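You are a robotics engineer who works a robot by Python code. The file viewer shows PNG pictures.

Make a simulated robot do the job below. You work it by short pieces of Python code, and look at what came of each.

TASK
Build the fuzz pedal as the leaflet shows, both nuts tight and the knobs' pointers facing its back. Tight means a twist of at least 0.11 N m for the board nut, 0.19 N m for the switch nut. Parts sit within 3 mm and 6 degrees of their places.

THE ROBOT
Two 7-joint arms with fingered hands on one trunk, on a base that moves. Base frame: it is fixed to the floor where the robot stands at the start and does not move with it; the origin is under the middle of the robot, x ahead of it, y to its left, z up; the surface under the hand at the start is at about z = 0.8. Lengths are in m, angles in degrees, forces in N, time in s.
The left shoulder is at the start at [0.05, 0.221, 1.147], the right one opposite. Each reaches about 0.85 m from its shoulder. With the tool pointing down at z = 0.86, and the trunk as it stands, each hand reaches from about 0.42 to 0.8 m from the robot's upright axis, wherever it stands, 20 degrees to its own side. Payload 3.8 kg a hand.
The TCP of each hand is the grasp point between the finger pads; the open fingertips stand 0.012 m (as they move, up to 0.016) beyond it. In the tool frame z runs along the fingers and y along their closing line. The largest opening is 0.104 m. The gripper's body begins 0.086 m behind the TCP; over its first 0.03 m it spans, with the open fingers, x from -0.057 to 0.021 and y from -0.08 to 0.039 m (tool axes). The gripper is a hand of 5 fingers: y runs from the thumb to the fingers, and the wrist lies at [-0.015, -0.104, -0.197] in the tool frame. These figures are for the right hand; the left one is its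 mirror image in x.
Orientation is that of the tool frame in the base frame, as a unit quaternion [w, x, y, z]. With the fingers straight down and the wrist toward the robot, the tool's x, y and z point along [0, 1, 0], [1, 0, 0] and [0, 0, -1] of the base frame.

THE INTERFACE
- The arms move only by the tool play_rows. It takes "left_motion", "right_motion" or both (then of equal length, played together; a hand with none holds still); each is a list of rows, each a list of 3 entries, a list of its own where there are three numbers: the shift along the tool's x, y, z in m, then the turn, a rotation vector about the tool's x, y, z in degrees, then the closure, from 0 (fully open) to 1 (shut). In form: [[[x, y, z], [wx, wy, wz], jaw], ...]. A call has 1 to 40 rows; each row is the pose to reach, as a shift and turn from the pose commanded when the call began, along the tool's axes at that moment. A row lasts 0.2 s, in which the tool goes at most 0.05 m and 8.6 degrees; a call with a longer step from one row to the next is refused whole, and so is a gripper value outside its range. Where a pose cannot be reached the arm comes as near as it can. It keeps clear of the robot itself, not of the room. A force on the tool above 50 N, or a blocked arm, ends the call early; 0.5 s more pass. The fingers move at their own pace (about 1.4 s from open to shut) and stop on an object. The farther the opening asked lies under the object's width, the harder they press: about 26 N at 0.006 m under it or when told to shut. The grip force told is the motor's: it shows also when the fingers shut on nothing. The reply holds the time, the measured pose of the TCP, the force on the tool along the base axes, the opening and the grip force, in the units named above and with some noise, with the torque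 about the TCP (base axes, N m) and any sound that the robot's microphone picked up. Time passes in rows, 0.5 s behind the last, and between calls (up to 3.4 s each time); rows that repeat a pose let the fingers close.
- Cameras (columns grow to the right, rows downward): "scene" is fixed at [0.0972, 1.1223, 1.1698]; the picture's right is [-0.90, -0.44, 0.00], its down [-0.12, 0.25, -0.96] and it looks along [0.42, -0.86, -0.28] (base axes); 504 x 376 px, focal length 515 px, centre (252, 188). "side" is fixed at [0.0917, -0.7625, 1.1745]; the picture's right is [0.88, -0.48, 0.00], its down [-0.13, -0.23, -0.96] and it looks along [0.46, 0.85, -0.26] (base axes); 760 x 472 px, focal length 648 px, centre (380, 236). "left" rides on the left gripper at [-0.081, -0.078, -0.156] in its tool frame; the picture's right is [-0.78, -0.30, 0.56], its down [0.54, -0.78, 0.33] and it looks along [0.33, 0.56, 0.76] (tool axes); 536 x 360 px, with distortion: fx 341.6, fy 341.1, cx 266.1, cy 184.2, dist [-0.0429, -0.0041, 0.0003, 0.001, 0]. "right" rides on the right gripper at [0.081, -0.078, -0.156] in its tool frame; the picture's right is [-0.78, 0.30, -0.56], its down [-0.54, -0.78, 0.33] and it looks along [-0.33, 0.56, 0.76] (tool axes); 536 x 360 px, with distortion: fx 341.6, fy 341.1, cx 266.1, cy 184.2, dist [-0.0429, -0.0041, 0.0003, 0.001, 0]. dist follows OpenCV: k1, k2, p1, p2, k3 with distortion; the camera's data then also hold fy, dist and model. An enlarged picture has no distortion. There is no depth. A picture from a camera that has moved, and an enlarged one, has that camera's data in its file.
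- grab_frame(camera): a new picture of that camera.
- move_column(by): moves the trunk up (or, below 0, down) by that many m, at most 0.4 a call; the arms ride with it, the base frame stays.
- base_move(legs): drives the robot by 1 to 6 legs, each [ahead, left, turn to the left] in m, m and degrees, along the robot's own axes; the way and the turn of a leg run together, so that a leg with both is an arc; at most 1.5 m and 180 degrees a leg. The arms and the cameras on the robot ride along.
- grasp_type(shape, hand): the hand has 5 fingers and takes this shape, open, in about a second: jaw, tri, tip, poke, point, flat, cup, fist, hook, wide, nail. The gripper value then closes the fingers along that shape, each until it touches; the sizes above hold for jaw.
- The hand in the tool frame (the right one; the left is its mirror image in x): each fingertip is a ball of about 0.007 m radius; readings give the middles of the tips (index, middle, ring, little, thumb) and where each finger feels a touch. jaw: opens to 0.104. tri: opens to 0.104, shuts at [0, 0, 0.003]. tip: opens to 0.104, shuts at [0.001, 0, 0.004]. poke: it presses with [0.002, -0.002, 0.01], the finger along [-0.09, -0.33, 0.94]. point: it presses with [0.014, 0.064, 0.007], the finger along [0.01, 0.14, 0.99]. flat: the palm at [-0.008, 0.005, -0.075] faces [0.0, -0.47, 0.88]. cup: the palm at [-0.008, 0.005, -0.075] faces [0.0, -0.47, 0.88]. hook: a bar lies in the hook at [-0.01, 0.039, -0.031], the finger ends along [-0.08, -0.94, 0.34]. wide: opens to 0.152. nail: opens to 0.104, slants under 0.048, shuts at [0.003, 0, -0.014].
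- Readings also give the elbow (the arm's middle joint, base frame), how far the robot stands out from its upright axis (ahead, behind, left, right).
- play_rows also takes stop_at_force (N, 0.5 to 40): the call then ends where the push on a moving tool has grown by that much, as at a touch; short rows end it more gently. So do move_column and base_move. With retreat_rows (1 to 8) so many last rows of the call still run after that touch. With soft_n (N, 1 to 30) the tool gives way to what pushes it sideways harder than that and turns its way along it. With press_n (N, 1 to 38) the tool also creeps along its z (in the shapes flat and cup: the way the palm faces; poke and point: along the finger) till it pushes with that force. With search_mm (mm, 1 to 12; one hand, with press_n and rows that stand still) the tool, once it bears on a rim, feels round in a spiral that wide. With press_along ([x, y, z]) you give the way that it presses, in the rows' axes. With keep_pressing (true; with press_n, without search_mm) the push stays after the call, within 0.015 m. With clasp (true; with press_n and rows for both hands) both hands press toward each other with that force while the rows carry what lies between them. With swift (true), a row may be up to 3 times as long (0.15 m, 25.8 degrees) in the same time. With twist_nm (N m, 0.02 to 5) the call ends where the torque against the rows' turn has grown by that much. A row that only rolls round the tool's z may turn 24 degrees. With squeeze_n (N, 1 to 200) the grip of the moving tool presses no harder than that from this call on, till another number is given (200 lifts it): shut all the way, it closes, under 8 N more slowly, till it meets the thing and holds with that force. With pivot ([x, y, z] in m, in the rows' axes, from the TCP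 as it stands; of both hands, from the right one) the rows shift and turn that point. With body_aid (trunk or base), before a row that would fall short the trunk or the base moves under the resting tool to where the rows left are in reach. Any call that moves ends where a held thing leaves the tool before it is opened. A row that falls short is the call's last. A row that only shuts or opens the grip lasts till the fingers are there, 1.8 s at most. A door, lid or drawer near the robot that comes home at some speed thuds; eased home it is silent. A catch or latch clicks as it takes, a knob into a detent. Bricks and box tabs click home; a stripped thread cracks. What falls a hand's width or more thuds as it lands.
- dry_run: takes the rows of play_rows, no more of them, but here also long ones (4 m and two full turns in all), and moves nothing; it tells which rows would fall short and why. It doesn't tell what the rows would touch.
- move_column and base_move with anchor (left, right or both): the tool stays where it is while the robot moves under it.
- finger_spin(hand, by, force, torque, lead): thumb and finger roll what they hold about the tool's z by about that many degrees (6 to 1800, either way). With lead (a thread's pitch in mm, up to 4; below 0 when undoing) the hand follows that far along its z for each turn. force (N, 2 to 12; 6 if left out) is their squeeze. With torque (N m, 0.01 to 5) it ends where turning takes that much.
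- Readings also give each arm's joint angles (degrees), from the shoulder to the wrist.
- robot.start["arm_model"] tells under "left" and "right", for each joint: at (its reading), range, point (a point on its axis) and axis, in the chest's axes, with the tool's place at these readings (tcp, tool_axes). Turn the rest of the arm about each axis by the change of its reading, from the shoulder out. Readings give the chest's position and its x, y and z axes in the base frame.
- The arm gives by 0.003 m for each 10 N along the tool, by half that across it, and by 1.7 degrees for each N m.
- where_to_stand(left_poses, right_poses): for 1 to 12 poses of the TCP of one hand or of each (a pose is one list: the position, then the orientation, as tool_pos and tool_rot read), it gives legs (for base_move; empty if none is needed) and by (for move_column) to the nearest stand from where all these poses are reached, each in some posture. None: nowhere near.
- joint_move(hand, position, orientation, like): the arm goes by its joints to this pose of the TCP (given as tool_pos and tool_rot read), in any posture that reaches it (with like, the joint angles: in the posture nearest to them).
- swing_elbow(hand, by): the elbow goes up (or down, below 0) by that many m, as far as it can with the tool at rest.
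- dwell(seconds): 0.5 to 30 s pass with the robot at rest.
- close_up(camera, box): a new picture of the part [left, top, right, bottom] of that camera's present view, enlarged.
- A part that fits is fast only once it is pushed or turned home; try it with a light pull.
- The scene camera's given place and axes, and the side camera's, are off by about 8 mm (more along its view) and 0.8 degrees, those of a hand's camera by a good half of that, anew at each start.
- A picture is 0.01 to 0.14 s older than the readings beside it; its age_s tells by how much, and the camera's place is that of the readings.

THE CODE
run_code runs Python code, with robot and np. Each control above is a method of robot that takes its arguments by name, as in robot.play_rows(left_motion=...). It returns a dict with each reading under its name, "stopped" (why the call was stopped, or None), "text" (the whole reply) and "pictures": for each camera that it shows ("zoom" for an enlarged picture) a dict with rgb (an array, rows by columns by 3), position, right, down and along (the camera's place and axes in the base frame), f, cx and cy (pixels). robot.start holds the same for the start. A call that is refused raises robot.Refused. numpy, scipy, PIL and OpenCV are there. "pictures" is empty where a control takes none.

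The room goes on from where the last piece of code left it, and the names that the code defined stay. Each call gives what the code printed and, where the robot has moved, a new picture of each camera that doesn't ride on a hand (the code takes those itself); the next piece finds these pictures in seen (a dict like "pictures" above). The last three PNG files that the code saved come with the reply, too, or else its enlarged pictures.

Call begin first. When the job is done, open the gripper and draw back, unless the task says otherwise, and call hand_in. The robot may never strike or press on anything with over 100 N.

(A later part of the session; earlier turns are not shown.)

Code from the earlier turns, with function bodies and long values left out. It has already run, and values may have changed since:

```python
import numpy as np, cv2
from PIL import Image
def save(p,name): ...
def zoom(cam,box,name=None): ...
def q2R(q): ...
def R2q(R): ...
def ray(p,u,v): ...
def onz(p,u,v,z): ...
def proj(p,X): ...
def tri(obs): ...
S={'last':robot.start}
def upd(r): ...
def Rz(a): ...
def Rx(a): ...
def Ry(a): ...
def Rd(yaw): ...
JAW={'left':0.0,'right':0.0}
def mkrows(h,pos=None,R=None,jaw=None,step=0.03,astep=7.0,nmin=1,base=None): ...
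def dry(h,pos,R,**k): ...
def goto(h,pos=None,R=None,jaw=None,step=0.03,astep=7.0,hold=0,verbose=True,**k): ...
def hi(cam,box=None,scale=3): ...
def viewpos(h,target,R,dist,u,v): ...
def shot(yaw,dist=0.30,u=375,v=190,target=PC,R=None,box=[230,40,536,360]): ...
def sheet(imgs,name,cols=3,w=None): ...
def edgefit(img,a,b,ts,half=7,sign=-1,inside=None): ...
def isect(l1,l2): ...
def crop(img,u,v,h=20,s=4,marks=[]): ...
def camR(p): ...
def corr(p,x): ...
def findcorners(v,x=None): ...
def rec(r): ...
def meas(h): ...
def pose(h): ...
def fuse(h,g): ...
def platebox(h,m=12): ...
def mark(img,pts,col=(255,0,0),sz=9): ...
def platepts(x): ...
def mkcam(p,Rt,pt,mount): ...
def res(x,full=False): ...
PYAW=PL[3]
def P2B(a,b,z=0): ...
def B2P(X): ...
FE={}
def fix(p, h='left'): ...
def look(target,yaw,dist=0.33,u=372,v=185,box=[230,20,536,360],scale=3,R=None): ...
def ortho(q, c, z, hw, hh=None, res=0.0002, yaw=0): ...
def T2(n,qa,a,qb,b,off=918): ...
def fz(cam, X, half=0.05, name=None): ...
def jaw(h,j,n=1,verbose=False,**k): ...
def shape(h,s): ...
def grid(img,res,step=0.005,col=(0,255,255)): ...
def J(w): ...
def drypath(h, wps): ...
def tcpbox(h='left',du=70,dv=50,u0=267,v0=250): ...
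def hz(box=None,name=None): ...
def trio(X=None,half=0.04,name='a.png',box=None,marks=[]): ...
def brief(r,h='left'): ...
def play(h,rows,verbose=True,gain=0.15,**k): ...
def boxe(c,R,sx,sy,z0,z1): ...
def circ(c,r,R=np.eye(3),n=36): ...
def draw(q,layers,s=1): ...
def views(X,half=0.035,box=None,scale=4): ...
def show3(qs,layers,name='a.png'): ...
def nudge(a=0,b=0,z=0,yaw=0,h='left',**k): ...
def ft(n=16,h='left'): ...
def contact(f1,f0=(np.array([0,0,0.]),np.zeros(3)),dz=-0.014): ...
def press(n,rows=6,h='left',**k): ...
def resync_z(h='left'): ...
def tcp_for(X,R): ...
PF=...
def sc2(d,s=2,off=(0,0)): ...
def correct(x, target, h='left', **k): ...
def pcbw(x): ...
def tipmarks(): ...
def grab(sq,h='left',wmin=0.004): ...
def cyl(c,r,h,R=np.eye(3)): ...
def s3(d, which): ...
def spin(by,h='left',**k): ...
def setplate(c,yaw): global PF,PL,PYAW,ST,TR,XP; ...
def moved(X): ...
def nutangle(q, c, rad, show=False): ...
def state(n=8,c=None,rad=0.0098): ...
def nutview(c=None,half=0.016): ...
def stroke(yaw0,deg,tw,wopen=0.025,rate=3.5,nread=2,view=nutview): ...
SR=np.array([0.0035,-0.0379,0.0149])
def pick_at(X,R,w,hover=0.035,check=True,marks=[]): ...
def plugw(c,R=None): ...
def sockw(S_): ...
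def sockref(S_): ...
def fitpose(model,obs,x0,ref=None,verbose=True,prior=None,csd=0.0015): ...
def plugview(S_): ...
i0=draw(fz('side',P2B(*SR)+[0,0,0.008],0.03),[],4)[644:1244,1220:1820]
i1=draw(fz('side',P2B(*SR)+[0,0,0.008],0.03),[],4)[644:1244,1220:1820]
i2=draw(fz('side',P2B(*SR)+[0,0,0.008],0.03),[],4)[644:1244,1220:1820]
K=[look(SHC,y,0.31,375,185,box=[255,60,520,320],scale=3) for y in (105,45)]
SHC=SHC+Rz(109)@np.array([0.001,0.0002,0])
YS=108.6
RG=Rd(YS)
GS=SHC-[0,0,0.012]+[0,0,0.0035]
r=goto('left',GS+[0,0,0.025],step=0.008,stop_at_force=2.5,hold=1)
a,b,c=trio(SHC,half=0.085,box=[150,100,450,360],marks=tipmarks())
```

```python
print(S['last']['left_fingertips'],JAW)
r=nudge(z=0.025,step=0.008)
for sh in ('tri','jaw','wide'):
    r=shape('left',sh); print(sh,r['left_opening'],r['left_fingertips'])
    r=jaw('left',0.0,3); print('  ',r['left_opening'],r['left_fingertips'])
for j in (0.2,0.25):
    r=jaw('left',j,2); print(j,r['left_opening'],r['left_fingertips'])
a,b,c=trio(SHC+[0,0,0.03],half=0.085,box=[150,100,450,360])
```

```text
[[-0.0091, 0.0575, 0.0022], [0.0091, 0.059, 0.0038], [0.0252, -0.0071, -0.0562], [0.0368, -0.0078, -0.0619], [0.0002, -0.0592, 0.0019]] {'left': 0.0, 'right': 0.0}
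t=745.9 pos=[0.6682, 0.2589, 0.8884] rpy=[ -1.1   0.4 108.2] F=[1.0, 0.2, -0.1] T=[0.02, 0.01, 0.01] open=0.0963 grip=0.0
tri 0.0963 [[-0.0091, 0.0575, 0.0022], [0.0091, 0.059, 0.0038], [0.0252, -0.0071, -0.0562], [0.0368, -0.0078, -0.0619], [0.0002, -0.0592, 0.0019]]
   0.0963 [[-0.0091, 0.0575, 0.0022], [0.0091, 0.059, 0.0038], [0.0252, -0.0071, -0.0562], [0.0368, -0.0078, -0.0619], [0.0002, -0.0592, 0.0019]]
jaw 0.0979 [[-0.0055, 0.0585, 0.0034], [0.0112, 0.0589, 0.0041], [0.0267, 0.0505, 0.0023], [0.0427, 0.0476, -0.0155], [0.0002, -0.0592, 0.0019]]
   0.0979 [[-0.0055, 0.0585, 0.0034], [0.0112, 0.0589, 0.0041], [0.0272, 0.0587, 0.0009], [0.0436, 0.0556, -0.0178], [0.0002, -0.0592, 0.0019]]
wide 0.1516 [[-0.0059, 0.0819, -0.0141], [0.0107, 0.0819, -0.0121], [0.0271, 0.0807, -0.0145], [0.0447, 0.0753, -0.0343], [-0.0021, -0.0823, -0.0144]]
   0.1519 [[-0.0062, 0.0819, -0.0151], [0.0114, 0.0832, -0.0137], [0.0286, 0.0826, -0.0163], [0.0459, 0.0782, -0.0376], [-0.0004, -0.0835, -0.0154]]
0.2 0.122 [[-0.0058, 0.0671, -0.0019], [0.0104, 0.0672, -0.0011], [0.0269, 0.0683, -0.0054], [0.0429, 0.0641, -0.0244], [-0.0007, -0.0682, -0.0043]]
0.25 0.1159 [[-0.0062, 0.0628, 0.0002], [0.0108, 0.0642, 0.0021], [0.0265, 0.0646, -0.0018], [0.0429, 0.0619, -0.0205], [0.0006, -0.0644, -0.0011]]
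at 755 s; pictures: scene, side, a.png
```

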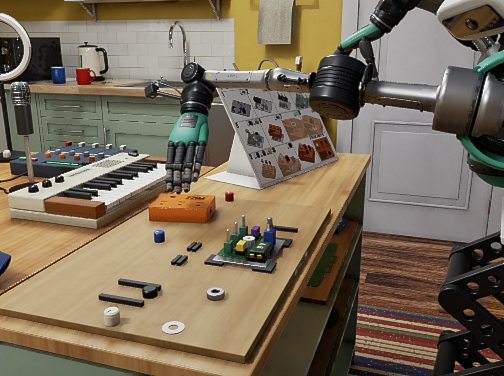

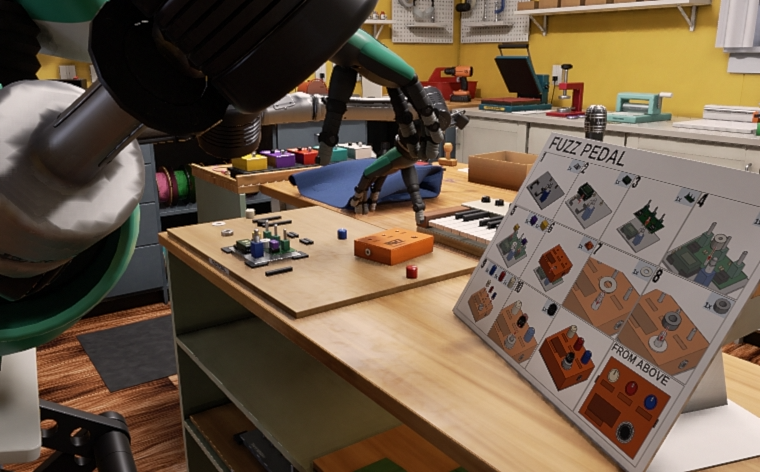

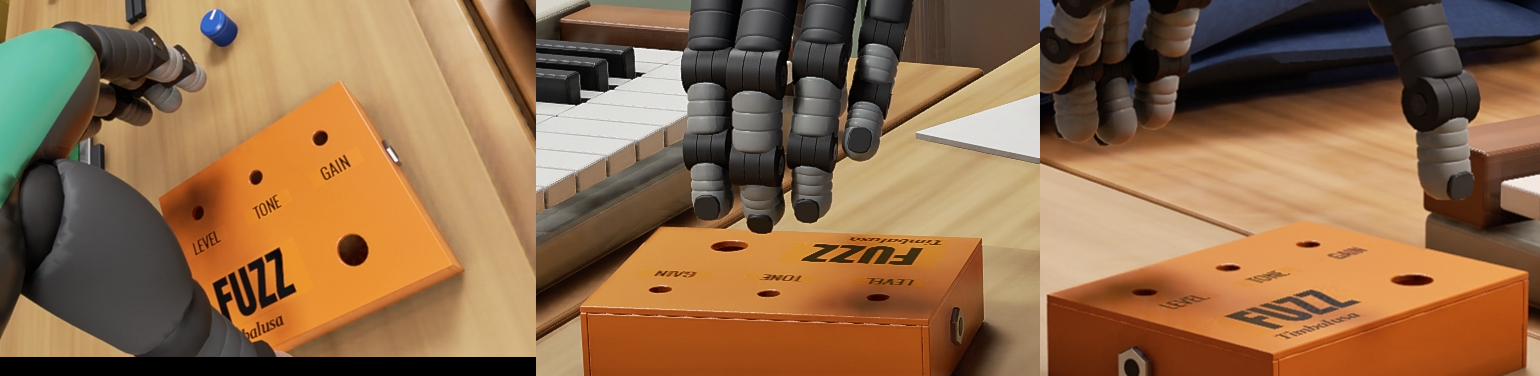

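```python
r=shape('left','tri'); r=jaw('left',0.0,2)
GS=SHC-[0,0,0.0085]+[0,0,0.003]
r=goto('left',GS+[0,0,0.02],RG,step=0.008,hold=1,verbose=False)
r=goto('left',GS,step=0.002,stop_at_force=2,hold=1)
a,b,c=trio(SHC,half=0.085,box=[150,100,450,360],marks=tipmarks())
```

```text
t=760.0 pos=[0.6666, 0.2577, 0.8413] rpy=[ -0.7   0.5 108.2] F=[0.1, 0.8, -0.5] T=[-0.04, 0.01, -0.03] open=0.1028 grip=0.1
at 760 s; pictures: scene, side, a.png
```

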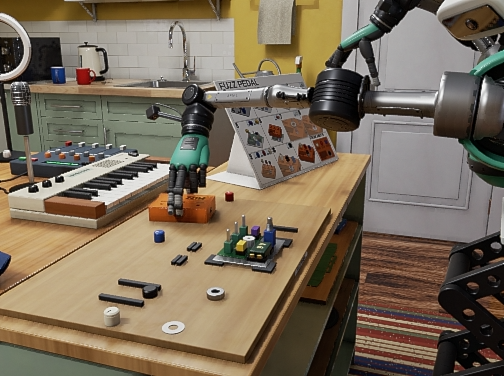

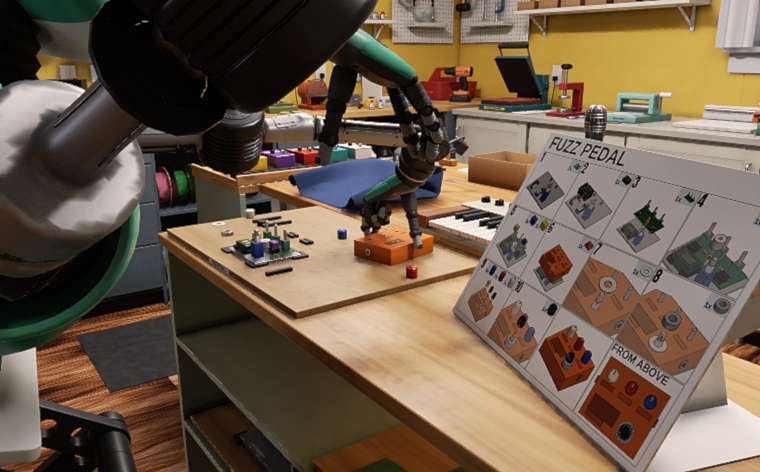

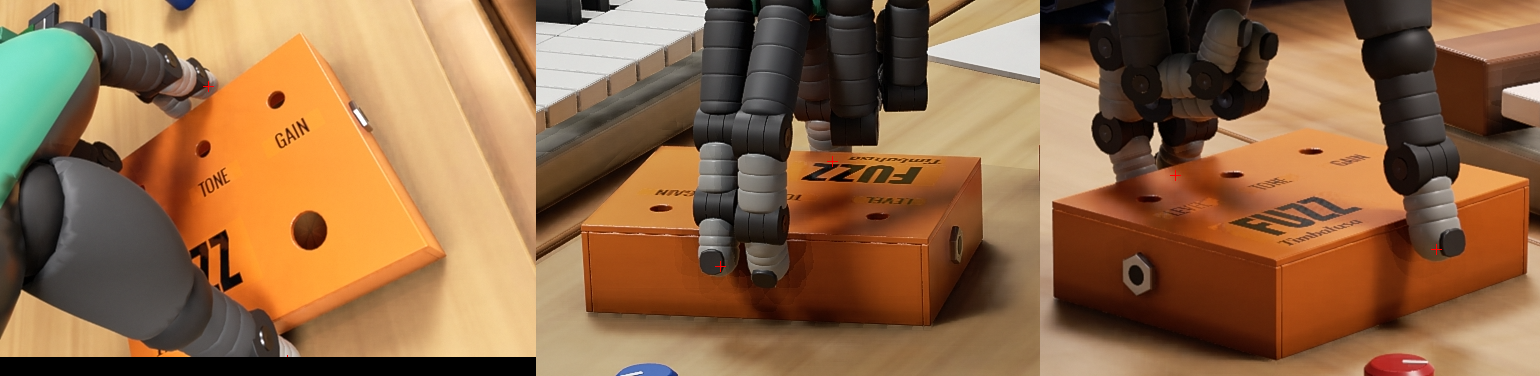

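```python
r=nudge(z=-0.0015,step=0.001,stop_at_force=2,verbose=False)
grab(14,wmin=0.07)
r=nudge(z=0.02,step=0.004,hold=3)
a,b,c=trio(SHC+[0,0,0.01],half=0.085,box=[150,100,450,360])
```

```text
t=762.4 pos=[0.6671, 0.2574, 0.84] rpy=[ -0.7   0.5 108.2] F=[-0.3, 0.3, -0.4] T=[-0.02, 0.0, 0.0] open=0.0892 grip=14.0 || mean force: [-0.04, 0.06, -0.12] | touch: [[-0.0085, 0.0484, -0.003], [0.0082, 0.0472, 0.0045], -, -, [-0.0003, -0.0457, -0.0014]]
[-0.0094, 0.0526, 0.0043] [-0.0004, -0.0523, 0.0029]
t=764.1 pos=[0.6685, 0.2581, 0.8605] rpy=[ -0.7   0.5 108.2] F=[0.2, 1.3, -1.0] T=[0.0, 0.01, 0.02] open=0.0884 grip=14.1 || mean force: [-0.08, -0.15, -1.36] | touch: [[-0.0087, 0.0468, -0.0028], [0.008, 0.0473, 0.0043], -, -, [-0.0004, -0.0469, -0.0022]]
at 764 s; pictures: scene, side, a.png
```

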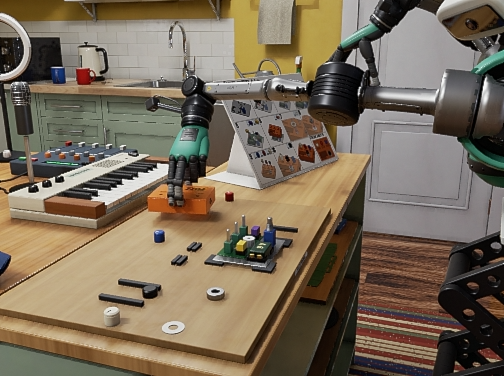

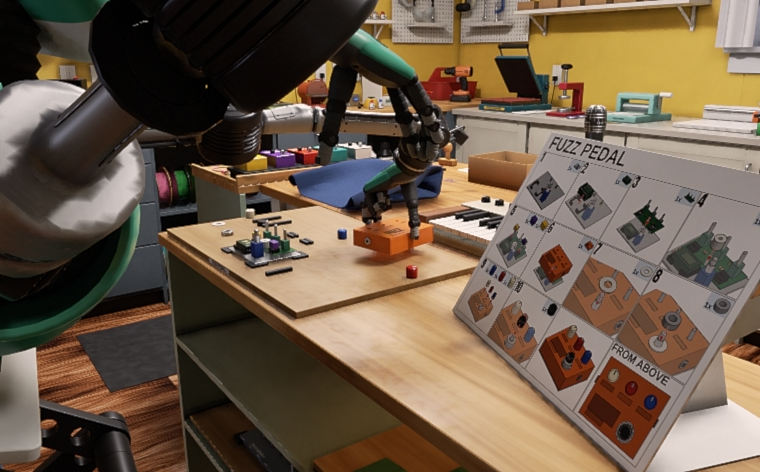

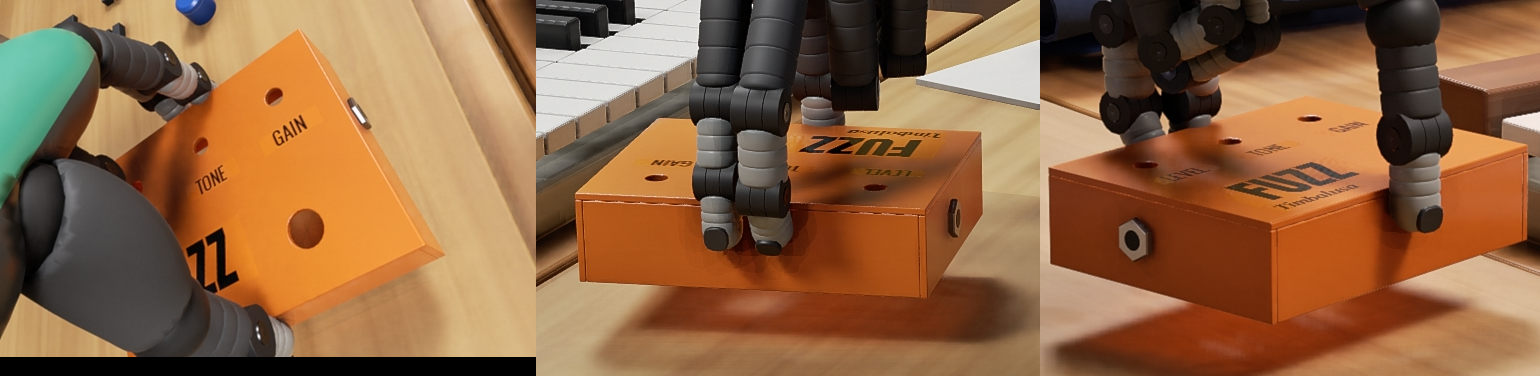

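```python
ZG=0.0265  # TCP height above the shell's lower edge
print(drypath('left',[(np.array([0.64,0.27,0.925]),Rd(100)),(np.array([0.56,0.32,0.925]),Rd(55)),(P2B(0,0,0.106),Rd(PYAW)),(P2B(0,0,ZG),Rd(PYAW))]))
r=goto('left',(0.655,0.262,0.915),Rd(106),step=0.008,verbose=False)
r=goto('left',(0.56,0.32,0.925),Rd(55),step=0.012,astep=4); print(r['left_joint angles'],r['left_elbow'])
r=goto('left',P2B(0,0,0.106),Rd(PYAW),step=0.012,astep=4); print(r['left_joint angles'],r['left_elbow'])
r=goto('left',P2B(0,0,ZG+0.058),step=0.004,stop_at_force=2,hold=2)
def shellviews(z):
    qs=(fix(hi('left',[190,100,460,360],3)),fz('scene',P2B(0,0,z),0.095),fz('side',P2B(0,0,z),0.11))
    save(qs[0],'h.png'); Image.fromarray(draw(qs[1],[],2)).save('a.png'); Image.fromarray(draw(qs[2],[],2)[:,250:1270]).save('b.png'); return qs
qs=shellviews(0.05)
```

```text
every row is in reach
t=769.9 pos=[0.5586, 0.3186, 0.9255] rpy=[ 0.5  0.2 55.4] F=[0.2, 0.3, -1.6] T=[0.03, 0.02, -0.01] open=0.0896 grip=13.5 || touch: [[-0.0086, 0.047, -0.0026], [0.0084, 0.0475, 0.0037], -, -, [0.0002, -0.0474, -0.0021]]
[141.6, 53.1, -125.7, 104.0, 73.9, -88.2, 101.2] [0.2482, 0.4419, 1.1569]
t=773.2 pos=[0.4533, 0.3761, 0.9274] rpy=[0.4 0.5 7.2] F=[0.2, -0.3, -1.4] T=[0.01, 0.01, -0.01] open=0.0901 grip=13.6 || touch: [[-0.0086, 0.0467, -0.0023], [0.0087, 0.0472, 0.0042], -, -, [-0.0002, -0.0467, -0.0027]]
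[147.6, 98.2, -118.9, 127.0, 71.9, -76.2, 37.7] [0.0806, 0.516, 1.0314]
t=774.9 pos=[0.4537, 0.3767, 0.9065] rpy=[0.4 0.5 7.3] F=[-1.3, -0.2, -1.4] T=[0.01, 0.01, -0.02] open=0.0901 grip=14.1 || mean force: [-0.09, 0.06, -1.46] | touch: [[-0.0077, 0.047, -0.0029], [0.0091, 0.0471, 0.0046], -, -, [0.0007, -0.0465, -0.0026]]
at 775 s; pictures: scene, side, h.png, a.png, b.png
```

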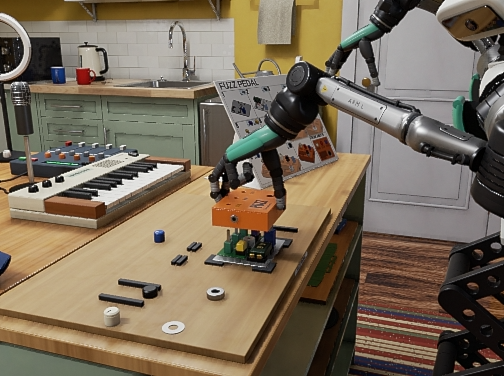

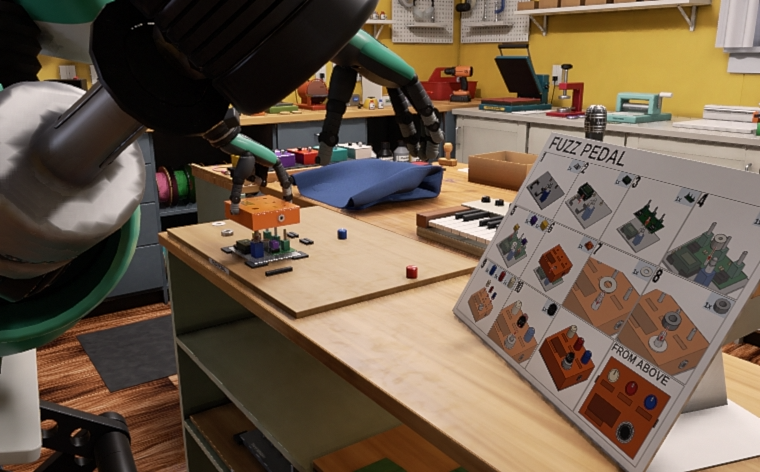

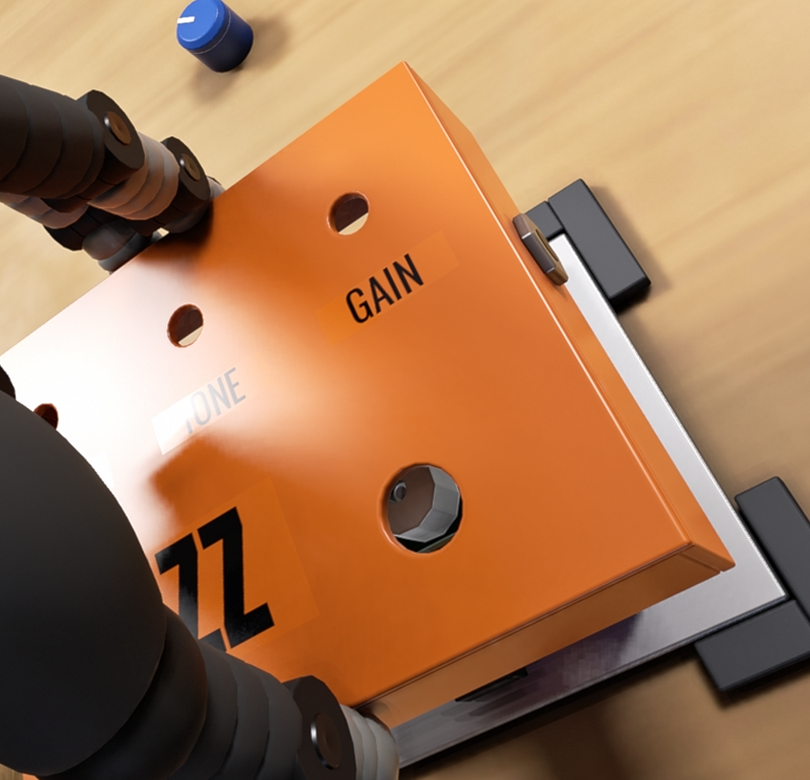

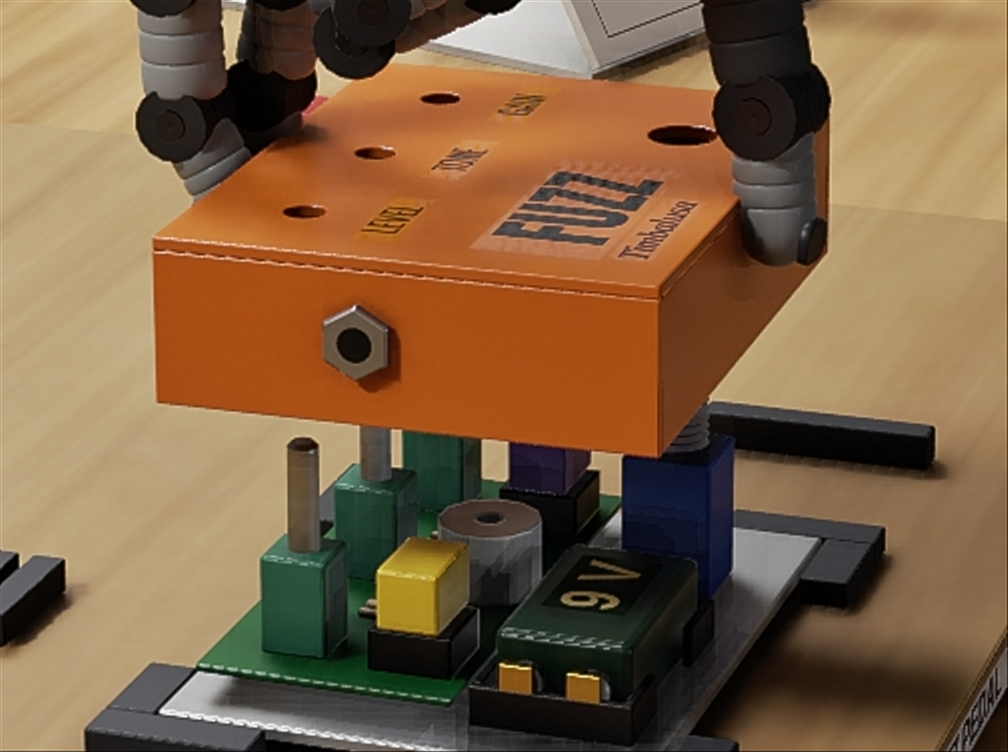

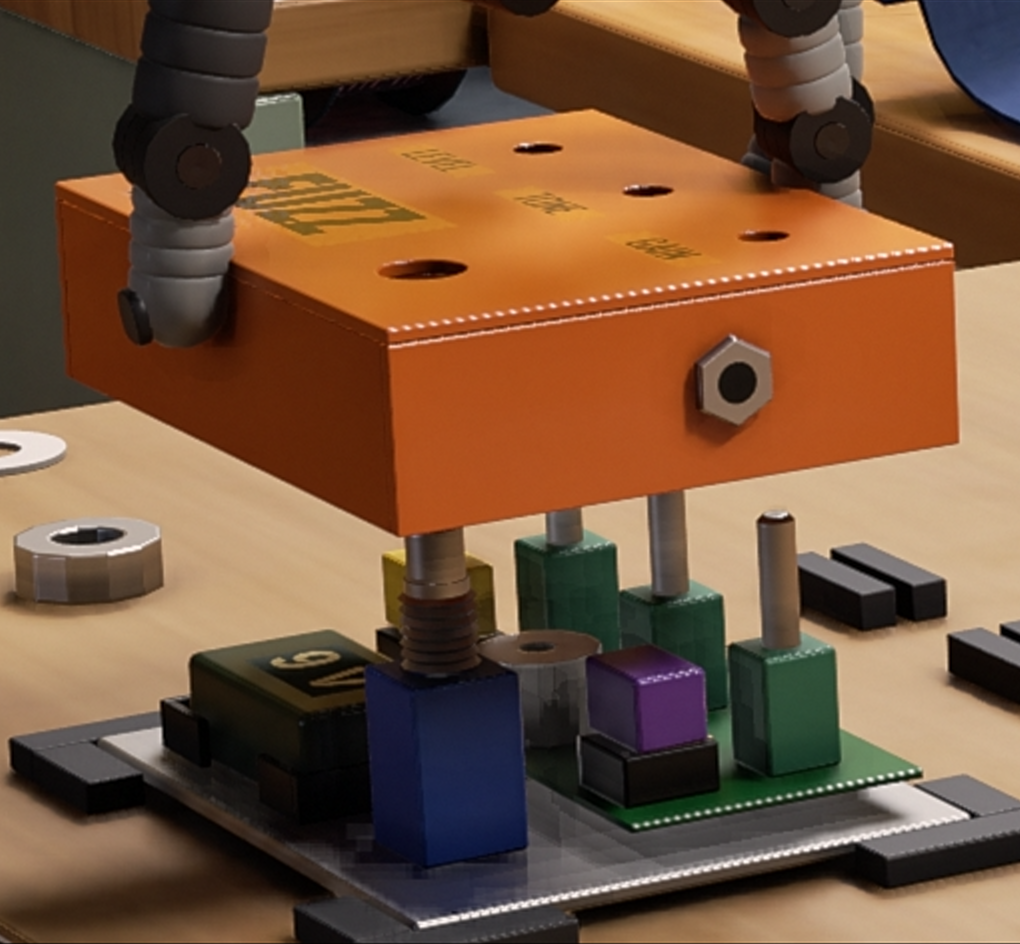

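```python
SM={f"{z}{i}{j}":(sa*0.047,sb*0.060,zz) for z,zz in(('t',0.0327),('b',0)) for i,sa in(('B',1),('F',-1)) for j,sb in(('L',1),('R',-1))}
SM.update(hL=(0.0263,0.0382,0.0327),hM=(0.0263,0,0.0327),hR=(0.0263,-0.0382,0.0327),hS=(-0.0262,-0.028,0.0327))
def ref2():
    d=dict(PF); d.update(nut=P2B(0.003,0,0.0206),sL=P2B(0.0261,0.0376,0.0472),sM=P2B(0.026,-0.0004,0.0472),sR=P2B(0.0259,-0.0384,0.0472)); return d
obs=[(qs[0],dict(tBR=(405,61),tFR=(693,543),bFR=(736,567),hR=(349,213),hM=(185,325),hS=(422,508)),dict(BR=(563,233),FR=(787,597)),1.5),
(qs[1],sc2(dict(tBL=(152,237),tFL=(659,288),bBL=(158,402),bFL=(660,457),hL=(304,211),hM=(375,153),hR=(440,98),hS=(682,134))),sc2(dict(BL=(158,711),FR=(823,538),nut=(490,517),sL=(302,441))),0.8),
(qs[2],sc2(dict(tFL=(55,183),tFR=(387,331),tBR=(954,244),tBL=(597,110),bFR=(399,537),bBR=(959,442),bFL=(68,377),hL=(537,148),hM=(647,190),hR=(764,236),hS=(423,268)),2,(250,0)),sc2(dict(FR=(418,925),BR=(970,819),FL=(98,740),nut=(536,647),sR=(775,515)),2,(250,0)),0.8)]
x=fitpose(SM,obs,np.array([0,0,0.058,0,0,0]),ref=ref2())
```

```text
pos mm [-1.05 -0.88 59.2 ] rot [ 0.25 -0.17  0.9 ] sd [0.14 0.21 0.16] [0.11 0.13 0.08] cam [-0.1 -0.8 -1.1 -0.9  2.2  1.2 -0.5 -1.8  0.9] rms 1.38 max 5.7
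at 775 s; pictures: none, as the robot has not moved
```

```python
r=correct(x,(0,0,0.056))
r=nudge(z=-0.032,step=0.002,stop_at_force=2,hold=2)
qs=shellviews(0.03)
```

```text
t=775.9 pos=[0.4549, 0.3783, 0.9022] rpy=[-0.2  0.7  6.2] F=[-0.2, 0.4, -1.6] T=[0.01, 0.02, -0.02] open=0.0901 grip=13.9 || mean force: [0.11, 0.36, -1.44] | touch: [[-0.0093, 0.047, -0.0015], [0.0096, 0.0469, 0.004], -, -, [-0.0003, -0.047, -0.002]]
t=779.7 pos=[0.4542, 0.3779, 0.8697] rpy=[-0.2  0.7  6.2] F=[-0.1, -0.7, -1.5] T=[-0.02, 0.0, -0.01] open=0.0901 grip=13.9 || mean force: [-0.59, -0.19, -1.56] | touch: [[-0.0095, 0.047, -0.0019], [0.009, 0.047, 0.0041], -, -, [-0.0004, -0.0467, -0.0021]]
at 780 s; pictures: scene, side, h.png, a.png, b.png
```

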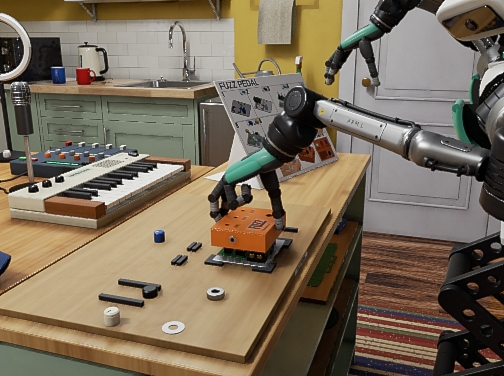

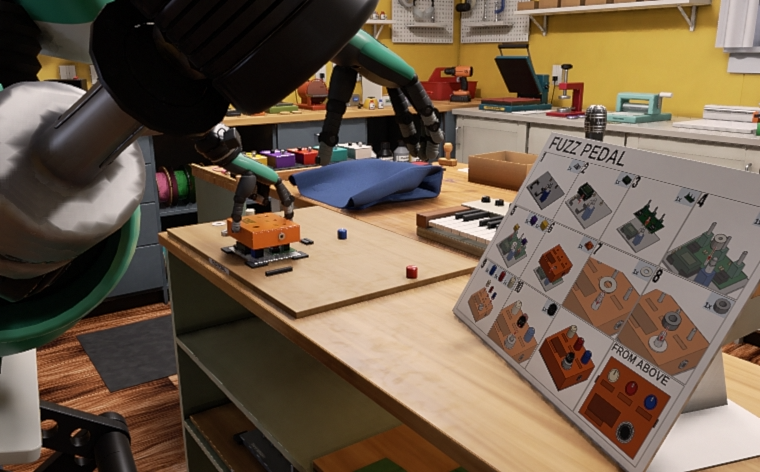

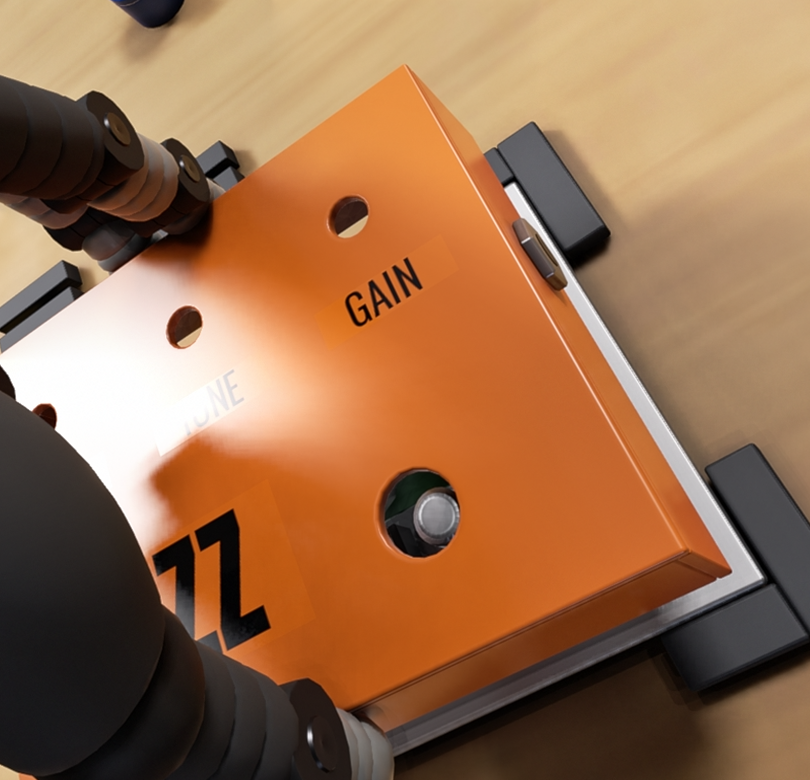

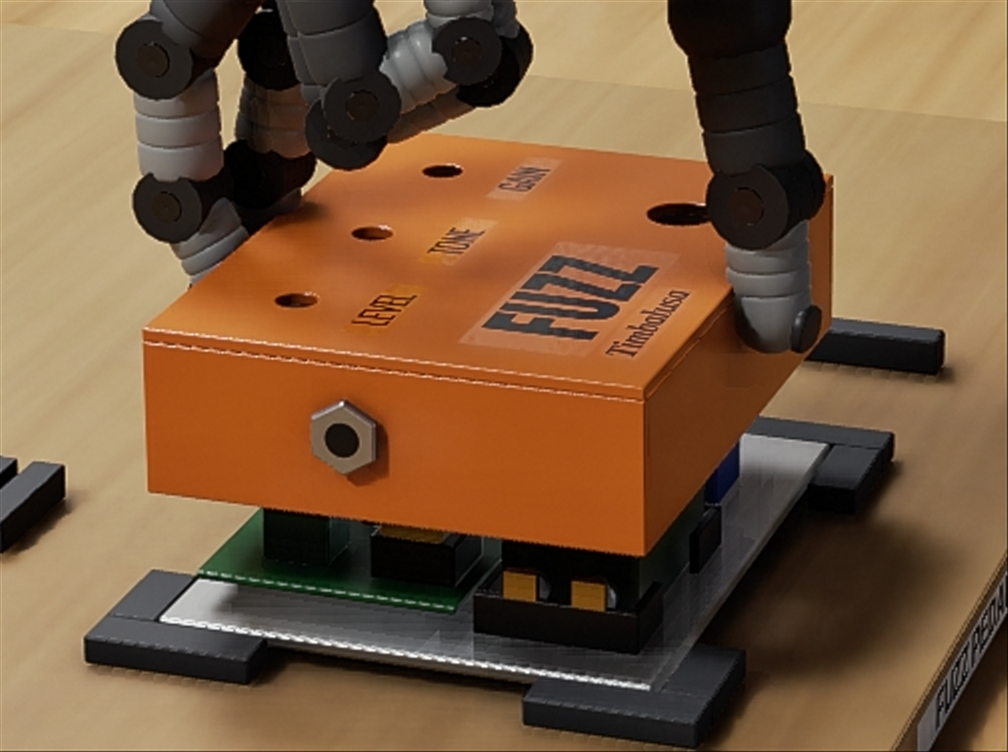

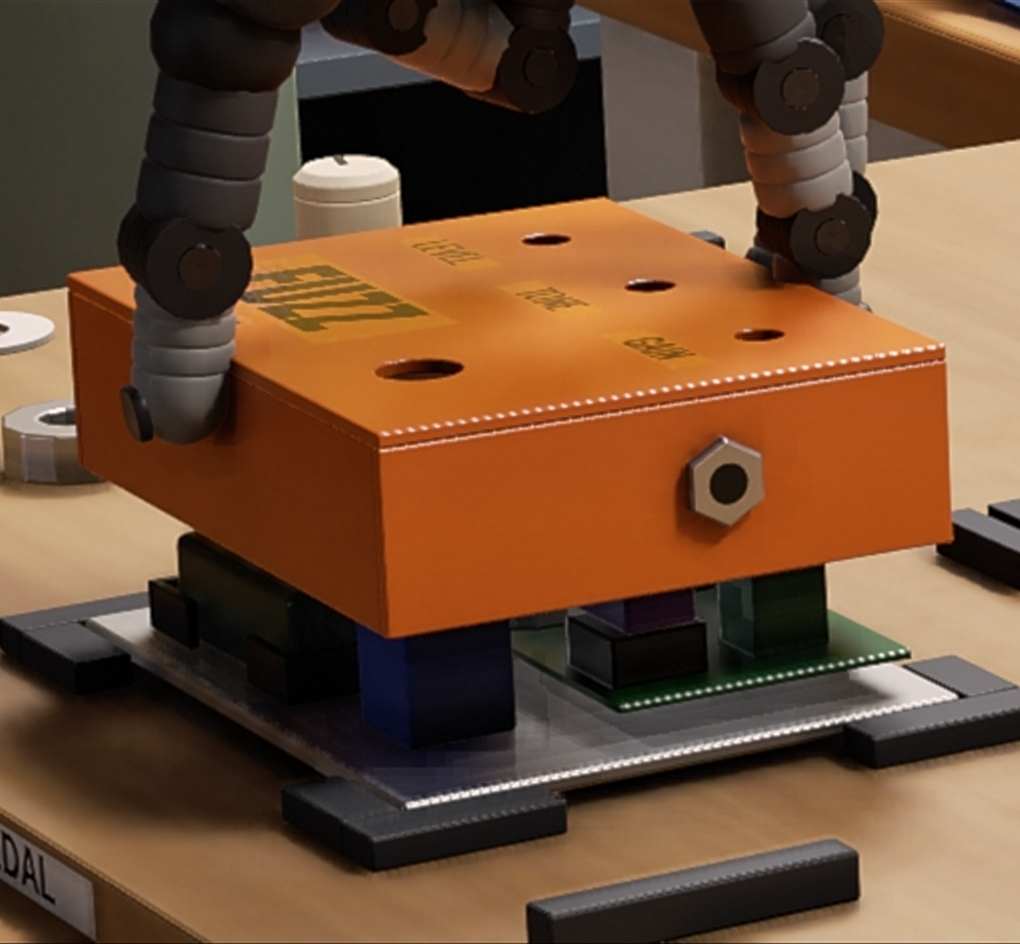

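```python
obs=[(qs[0],dict(tBR=(405,64),tFR=(689,549),bFR=(732,573),hR=(348,216),hM=(184,327),hS=(419,513)),dict(BR=(514,182),FR=(767,581),sw=(437,516)),1.5),
(qs[1],sc2(dict(tBL=(142,327),tFL=(643,389),bBL=(148,491),bFL=(644,557),hL=(296,300),hM=(371,232.5),hR=(442,171),hS=(681,214))),sc2(dict(BL=(159,618),FR=(830,443),FL=(650,689))),0.8),
(qs[2],sc2(dict(tFL=(67,274),tFR=(378,435),tBR=(945,345),tBL=(608,198),bFR=(388,639),bBR=(952,542),bFL=(79,468),hL=(546,239),hM=(649,285),hR=(759,335),hS=(418,369)),2,(250,0)),sc2(dict(FR=(406,805),BR=(958,697),FL=(84,620)),2,(250,0)),0.8)]
x=fitpose(SM,obs,np.array([0,0,0.024,0,0,0]),ref=ref2())
for o in obs: fitpose(SM,[o],np.array([0,0,0.0235,0,0,0]),ref=ref2(),prior=[.003,.003,.0007,1,1,1])
```

```text
pos mm [ 0.29  0.59 24.26] rot [-0.09 -0.07 -0.58] sd [0.15 0.2  0.19] [0.1  0.11 0.07] cam [ 1.1 -0.7 -0.2 -1.   1.9  1.4 -0.5 -2.2  1.1] rms 1.25 max 4.6
pos mm [ 0.46  0.92 23.76] rot [ 0.5   0.04 -0.52] sd [0.36 0.32 0.59] [0.38 0.35 0.15] cam [ 1.3 -0.6 -1. ] rms 0.56 max 1.5
pos mm [ 1.12 -1.23 23.42] rot [-0.08 -0.26 -0.43] sd [0.57 1.39 0.54] [0.22 0.26 0.17] cam [-0.7  1.3  1.1] rms 1.07 max 3.2
pos mm [ 1.37  3.16 23.59] rot [-0.16 -0.04 -0.56] sd [0.74 1.58 0.47] [0.12 0.15 0.11] cam [-0.3 -1.2  0.8] rms 1.28 max 3.8
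at 780 s; pictures: none, as the robot has not moved
```

```python
x[3:5]=0; x[2]=0.024
r=correct(x,(-0.0002,-0.0001,0.023,0,0,-0.05))
z0=pose('left')[0][2]
r=nudge(z=-0.026,step=0.0007,stop_at_force=3); print('gap',0.023+pose('left')[0][2]-z0)
a,b,c=trio(P2B(0,0,0.025),half=0.085,box=[170,100,460,360])
```

```text
t=780.4 pos=[0.4536, 0.3776, 0.8699] rpy=[-0.1  0.7  6.8] F=[0.0, 0.0, -1.2] T=[0.02, -0.03, -0.01] open=0.0901 grip=14.6 || mean force: [0.01, -0.37, -1.4] | touch: [[-0.0084, 0.0468, -0.0021], [0.0088, 0.0469, 0.0048], -, -, [-0.0001, -0.0471, -0.0022]]
t=788.7 pos=[0.4538, 0.376, 0.8463] rpy=[-0.1  0.5  6.8] F=[1.3, 0.1, 0.3] T=[-0.03, -0.08, -0.03] open=0.0877 grip=13.9 || touch: [[-0.0091, 0.0458, -0.0035], [0.0099, 0.0454, 0.0036], -, -, [0.0002, -0.0481, -0.0018]] | stopped in row 38 (left hand): FORCE
gap 0.0016443431846436818
at 789 s; pictures: scene, side, a.png
```

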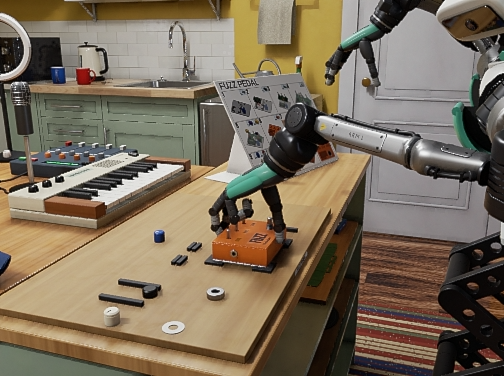

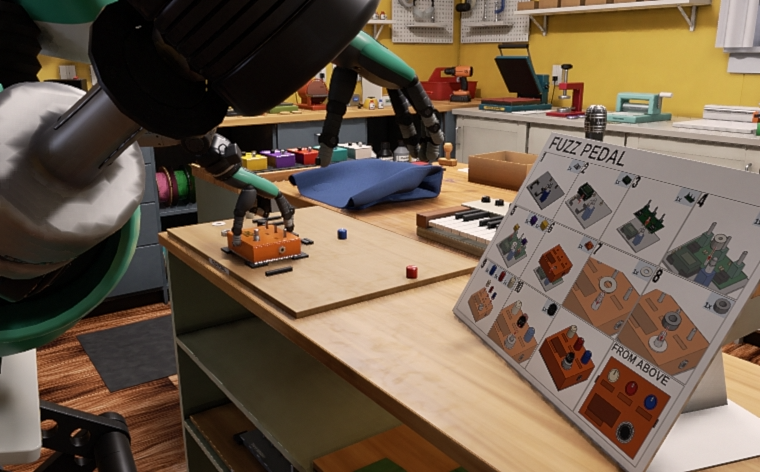

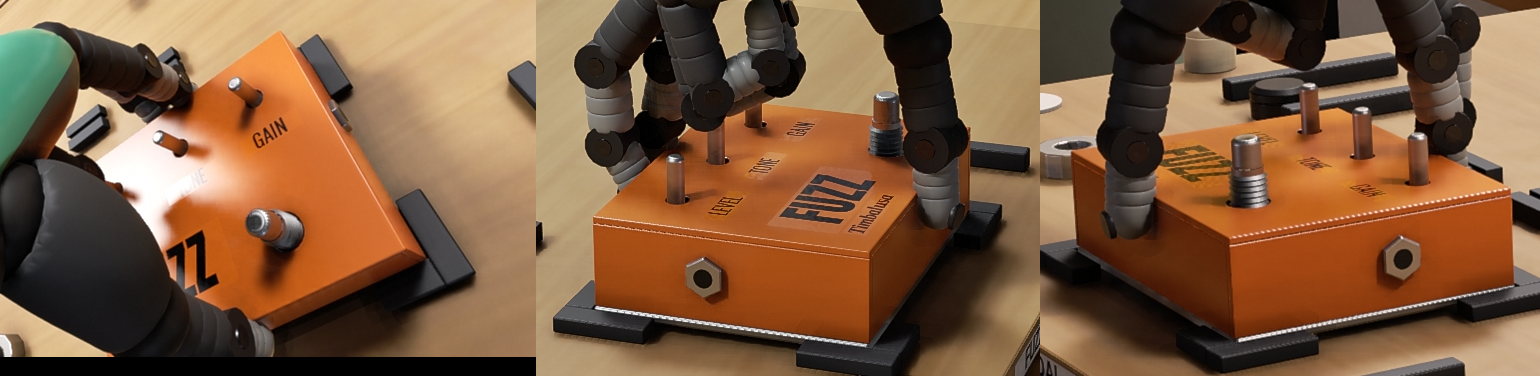

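```python
r=nudge(0.0003,0,-0.003,step=0.0005,hold=3)
r=nudge(z=0.002,step=0.001,hold=1,verbose=False)
r=jaw('left',0.0,3,verbose=True)
r=nudge(z=0.045,step=0.004,stop_at_force=2.5); r=nudge(z=0.04,step=0.015,verbose=False); fuse('left',0.6)
shape('left','tip')
Image.fromarray(draw(fz('scene',P2B(0,0,0.02),0.075),[],2)).save('a.png'); Image.fromarray(draw(fz('side',P2B(0,0,0.02),0.1),[],2)[100:800,200:1320]).save('b.png')
```

```text
t=790.8 pos=[0.4539, 0.3777, 0.8447] rpy=[-0.1  0.4  6.9] F=[-0.7, -0.7, 4.6] T=[0.03, -0.1, 0.02] open=0.0876 grip=13.8 || mean force: [-0.72, -0.44, 4.27] | touch: [[-0.0088, 0.0453, -0.0028], [0.0089, 0.0457, 0.0035], -, -, [-0.0003, -0.0479, -0.0029]]
t=797.1 pos=[0.4548, 0.3768, 0.8436] rpy=[-0.1  0.7  6.6] F=[-0.2, 0.5, 0.1] T=[-0.03, 0.0, 0.02] open=0.0966 grip=0.1 || mean force: [0.08, -0.01, 0.11]
t=800.3 pos=[0.4545, 0.377, 0.8888] rpy=[-0.1  0.7  6.6] F=[-0.4, -0.2, -0.2] T=[-0.01, -0.01, -0.02] open=0.0966 grip=0.1
at 803 s; pictures: scene, side, a.png, b.png
```

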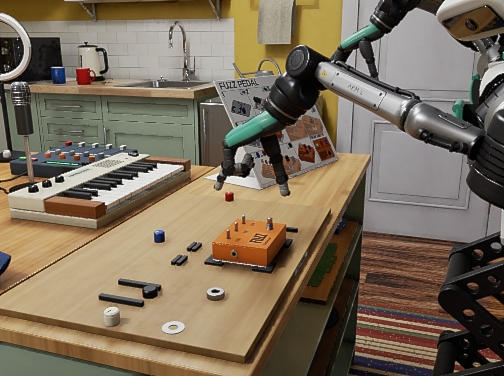

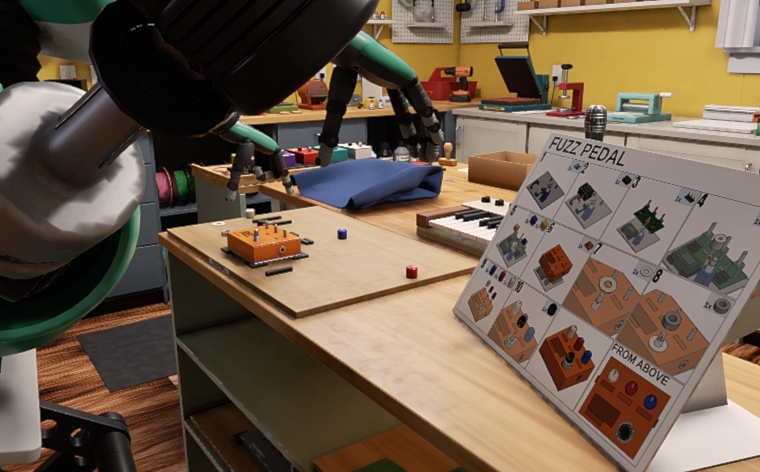

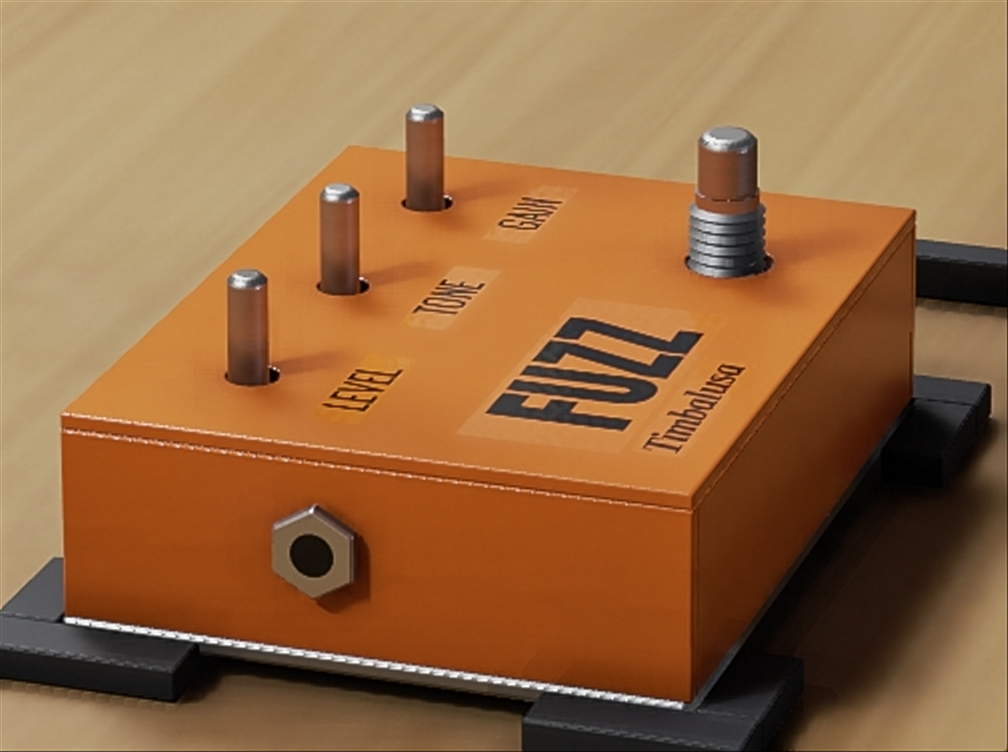

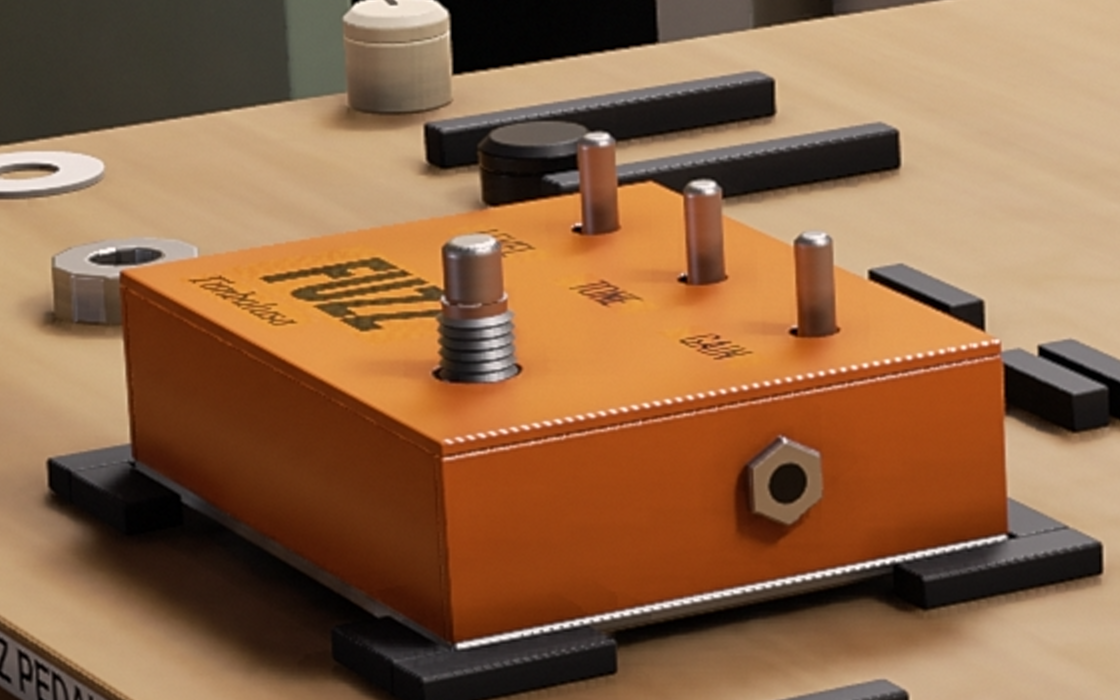

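```python
r=goto('left',(0.43,0.52,0.95),Rd(20),jaw=J(0.04),verbose=False); print(r['left_joint angles'],r['left_elbow'])
WA=moved(FE['washer']); NS=moved(FE['nutS']); CP=moved(FE['cap']); CR=moved(FE['cream']); print(WA,NS,CP,CR)
mid=np.array([0.475,0.60,0.82])
D=[look(mid,y,0.29,385,185,box=[255,20,536,350],scale=3) for y in (60,0)]
ims=[]
for q in D: ims+=[grid(ortho(q,X,z,0.02,0.02,0.000125,0),0.000125) for X,z in((WA,0.8152),(NS,0.8225),(CP,0.825),(CR,0.832))]
sheet(ims,'a.png',4)
```

```text
[146.4, 107.1, -109.3, 112.7, 71.5, -81.5, 24.8] [0.0469, 0.5083, 1.0081]
[0.4384 0.639  0.8144] [0.4304 0.5415 0.8207] [0.5187 0.5786 0.8234] [0.5198 0.6632 0.8295]
t=806.3 pos=[0.3955, 0.5923, 0.9266] rpy=[-0.1 -0.  60.3] F=[0.6, 0.3, [0.0372, 0.5072, 1.0082] None
t=808.6 pos=[0.428, 0.6637, 0.927] rpy=[ 0.2  0.  -0.1] F=[-0.2, -0.1, [0.0679, 0.5135, 1.0319] None
at 809 s; pictures: scene, side, a.png
```

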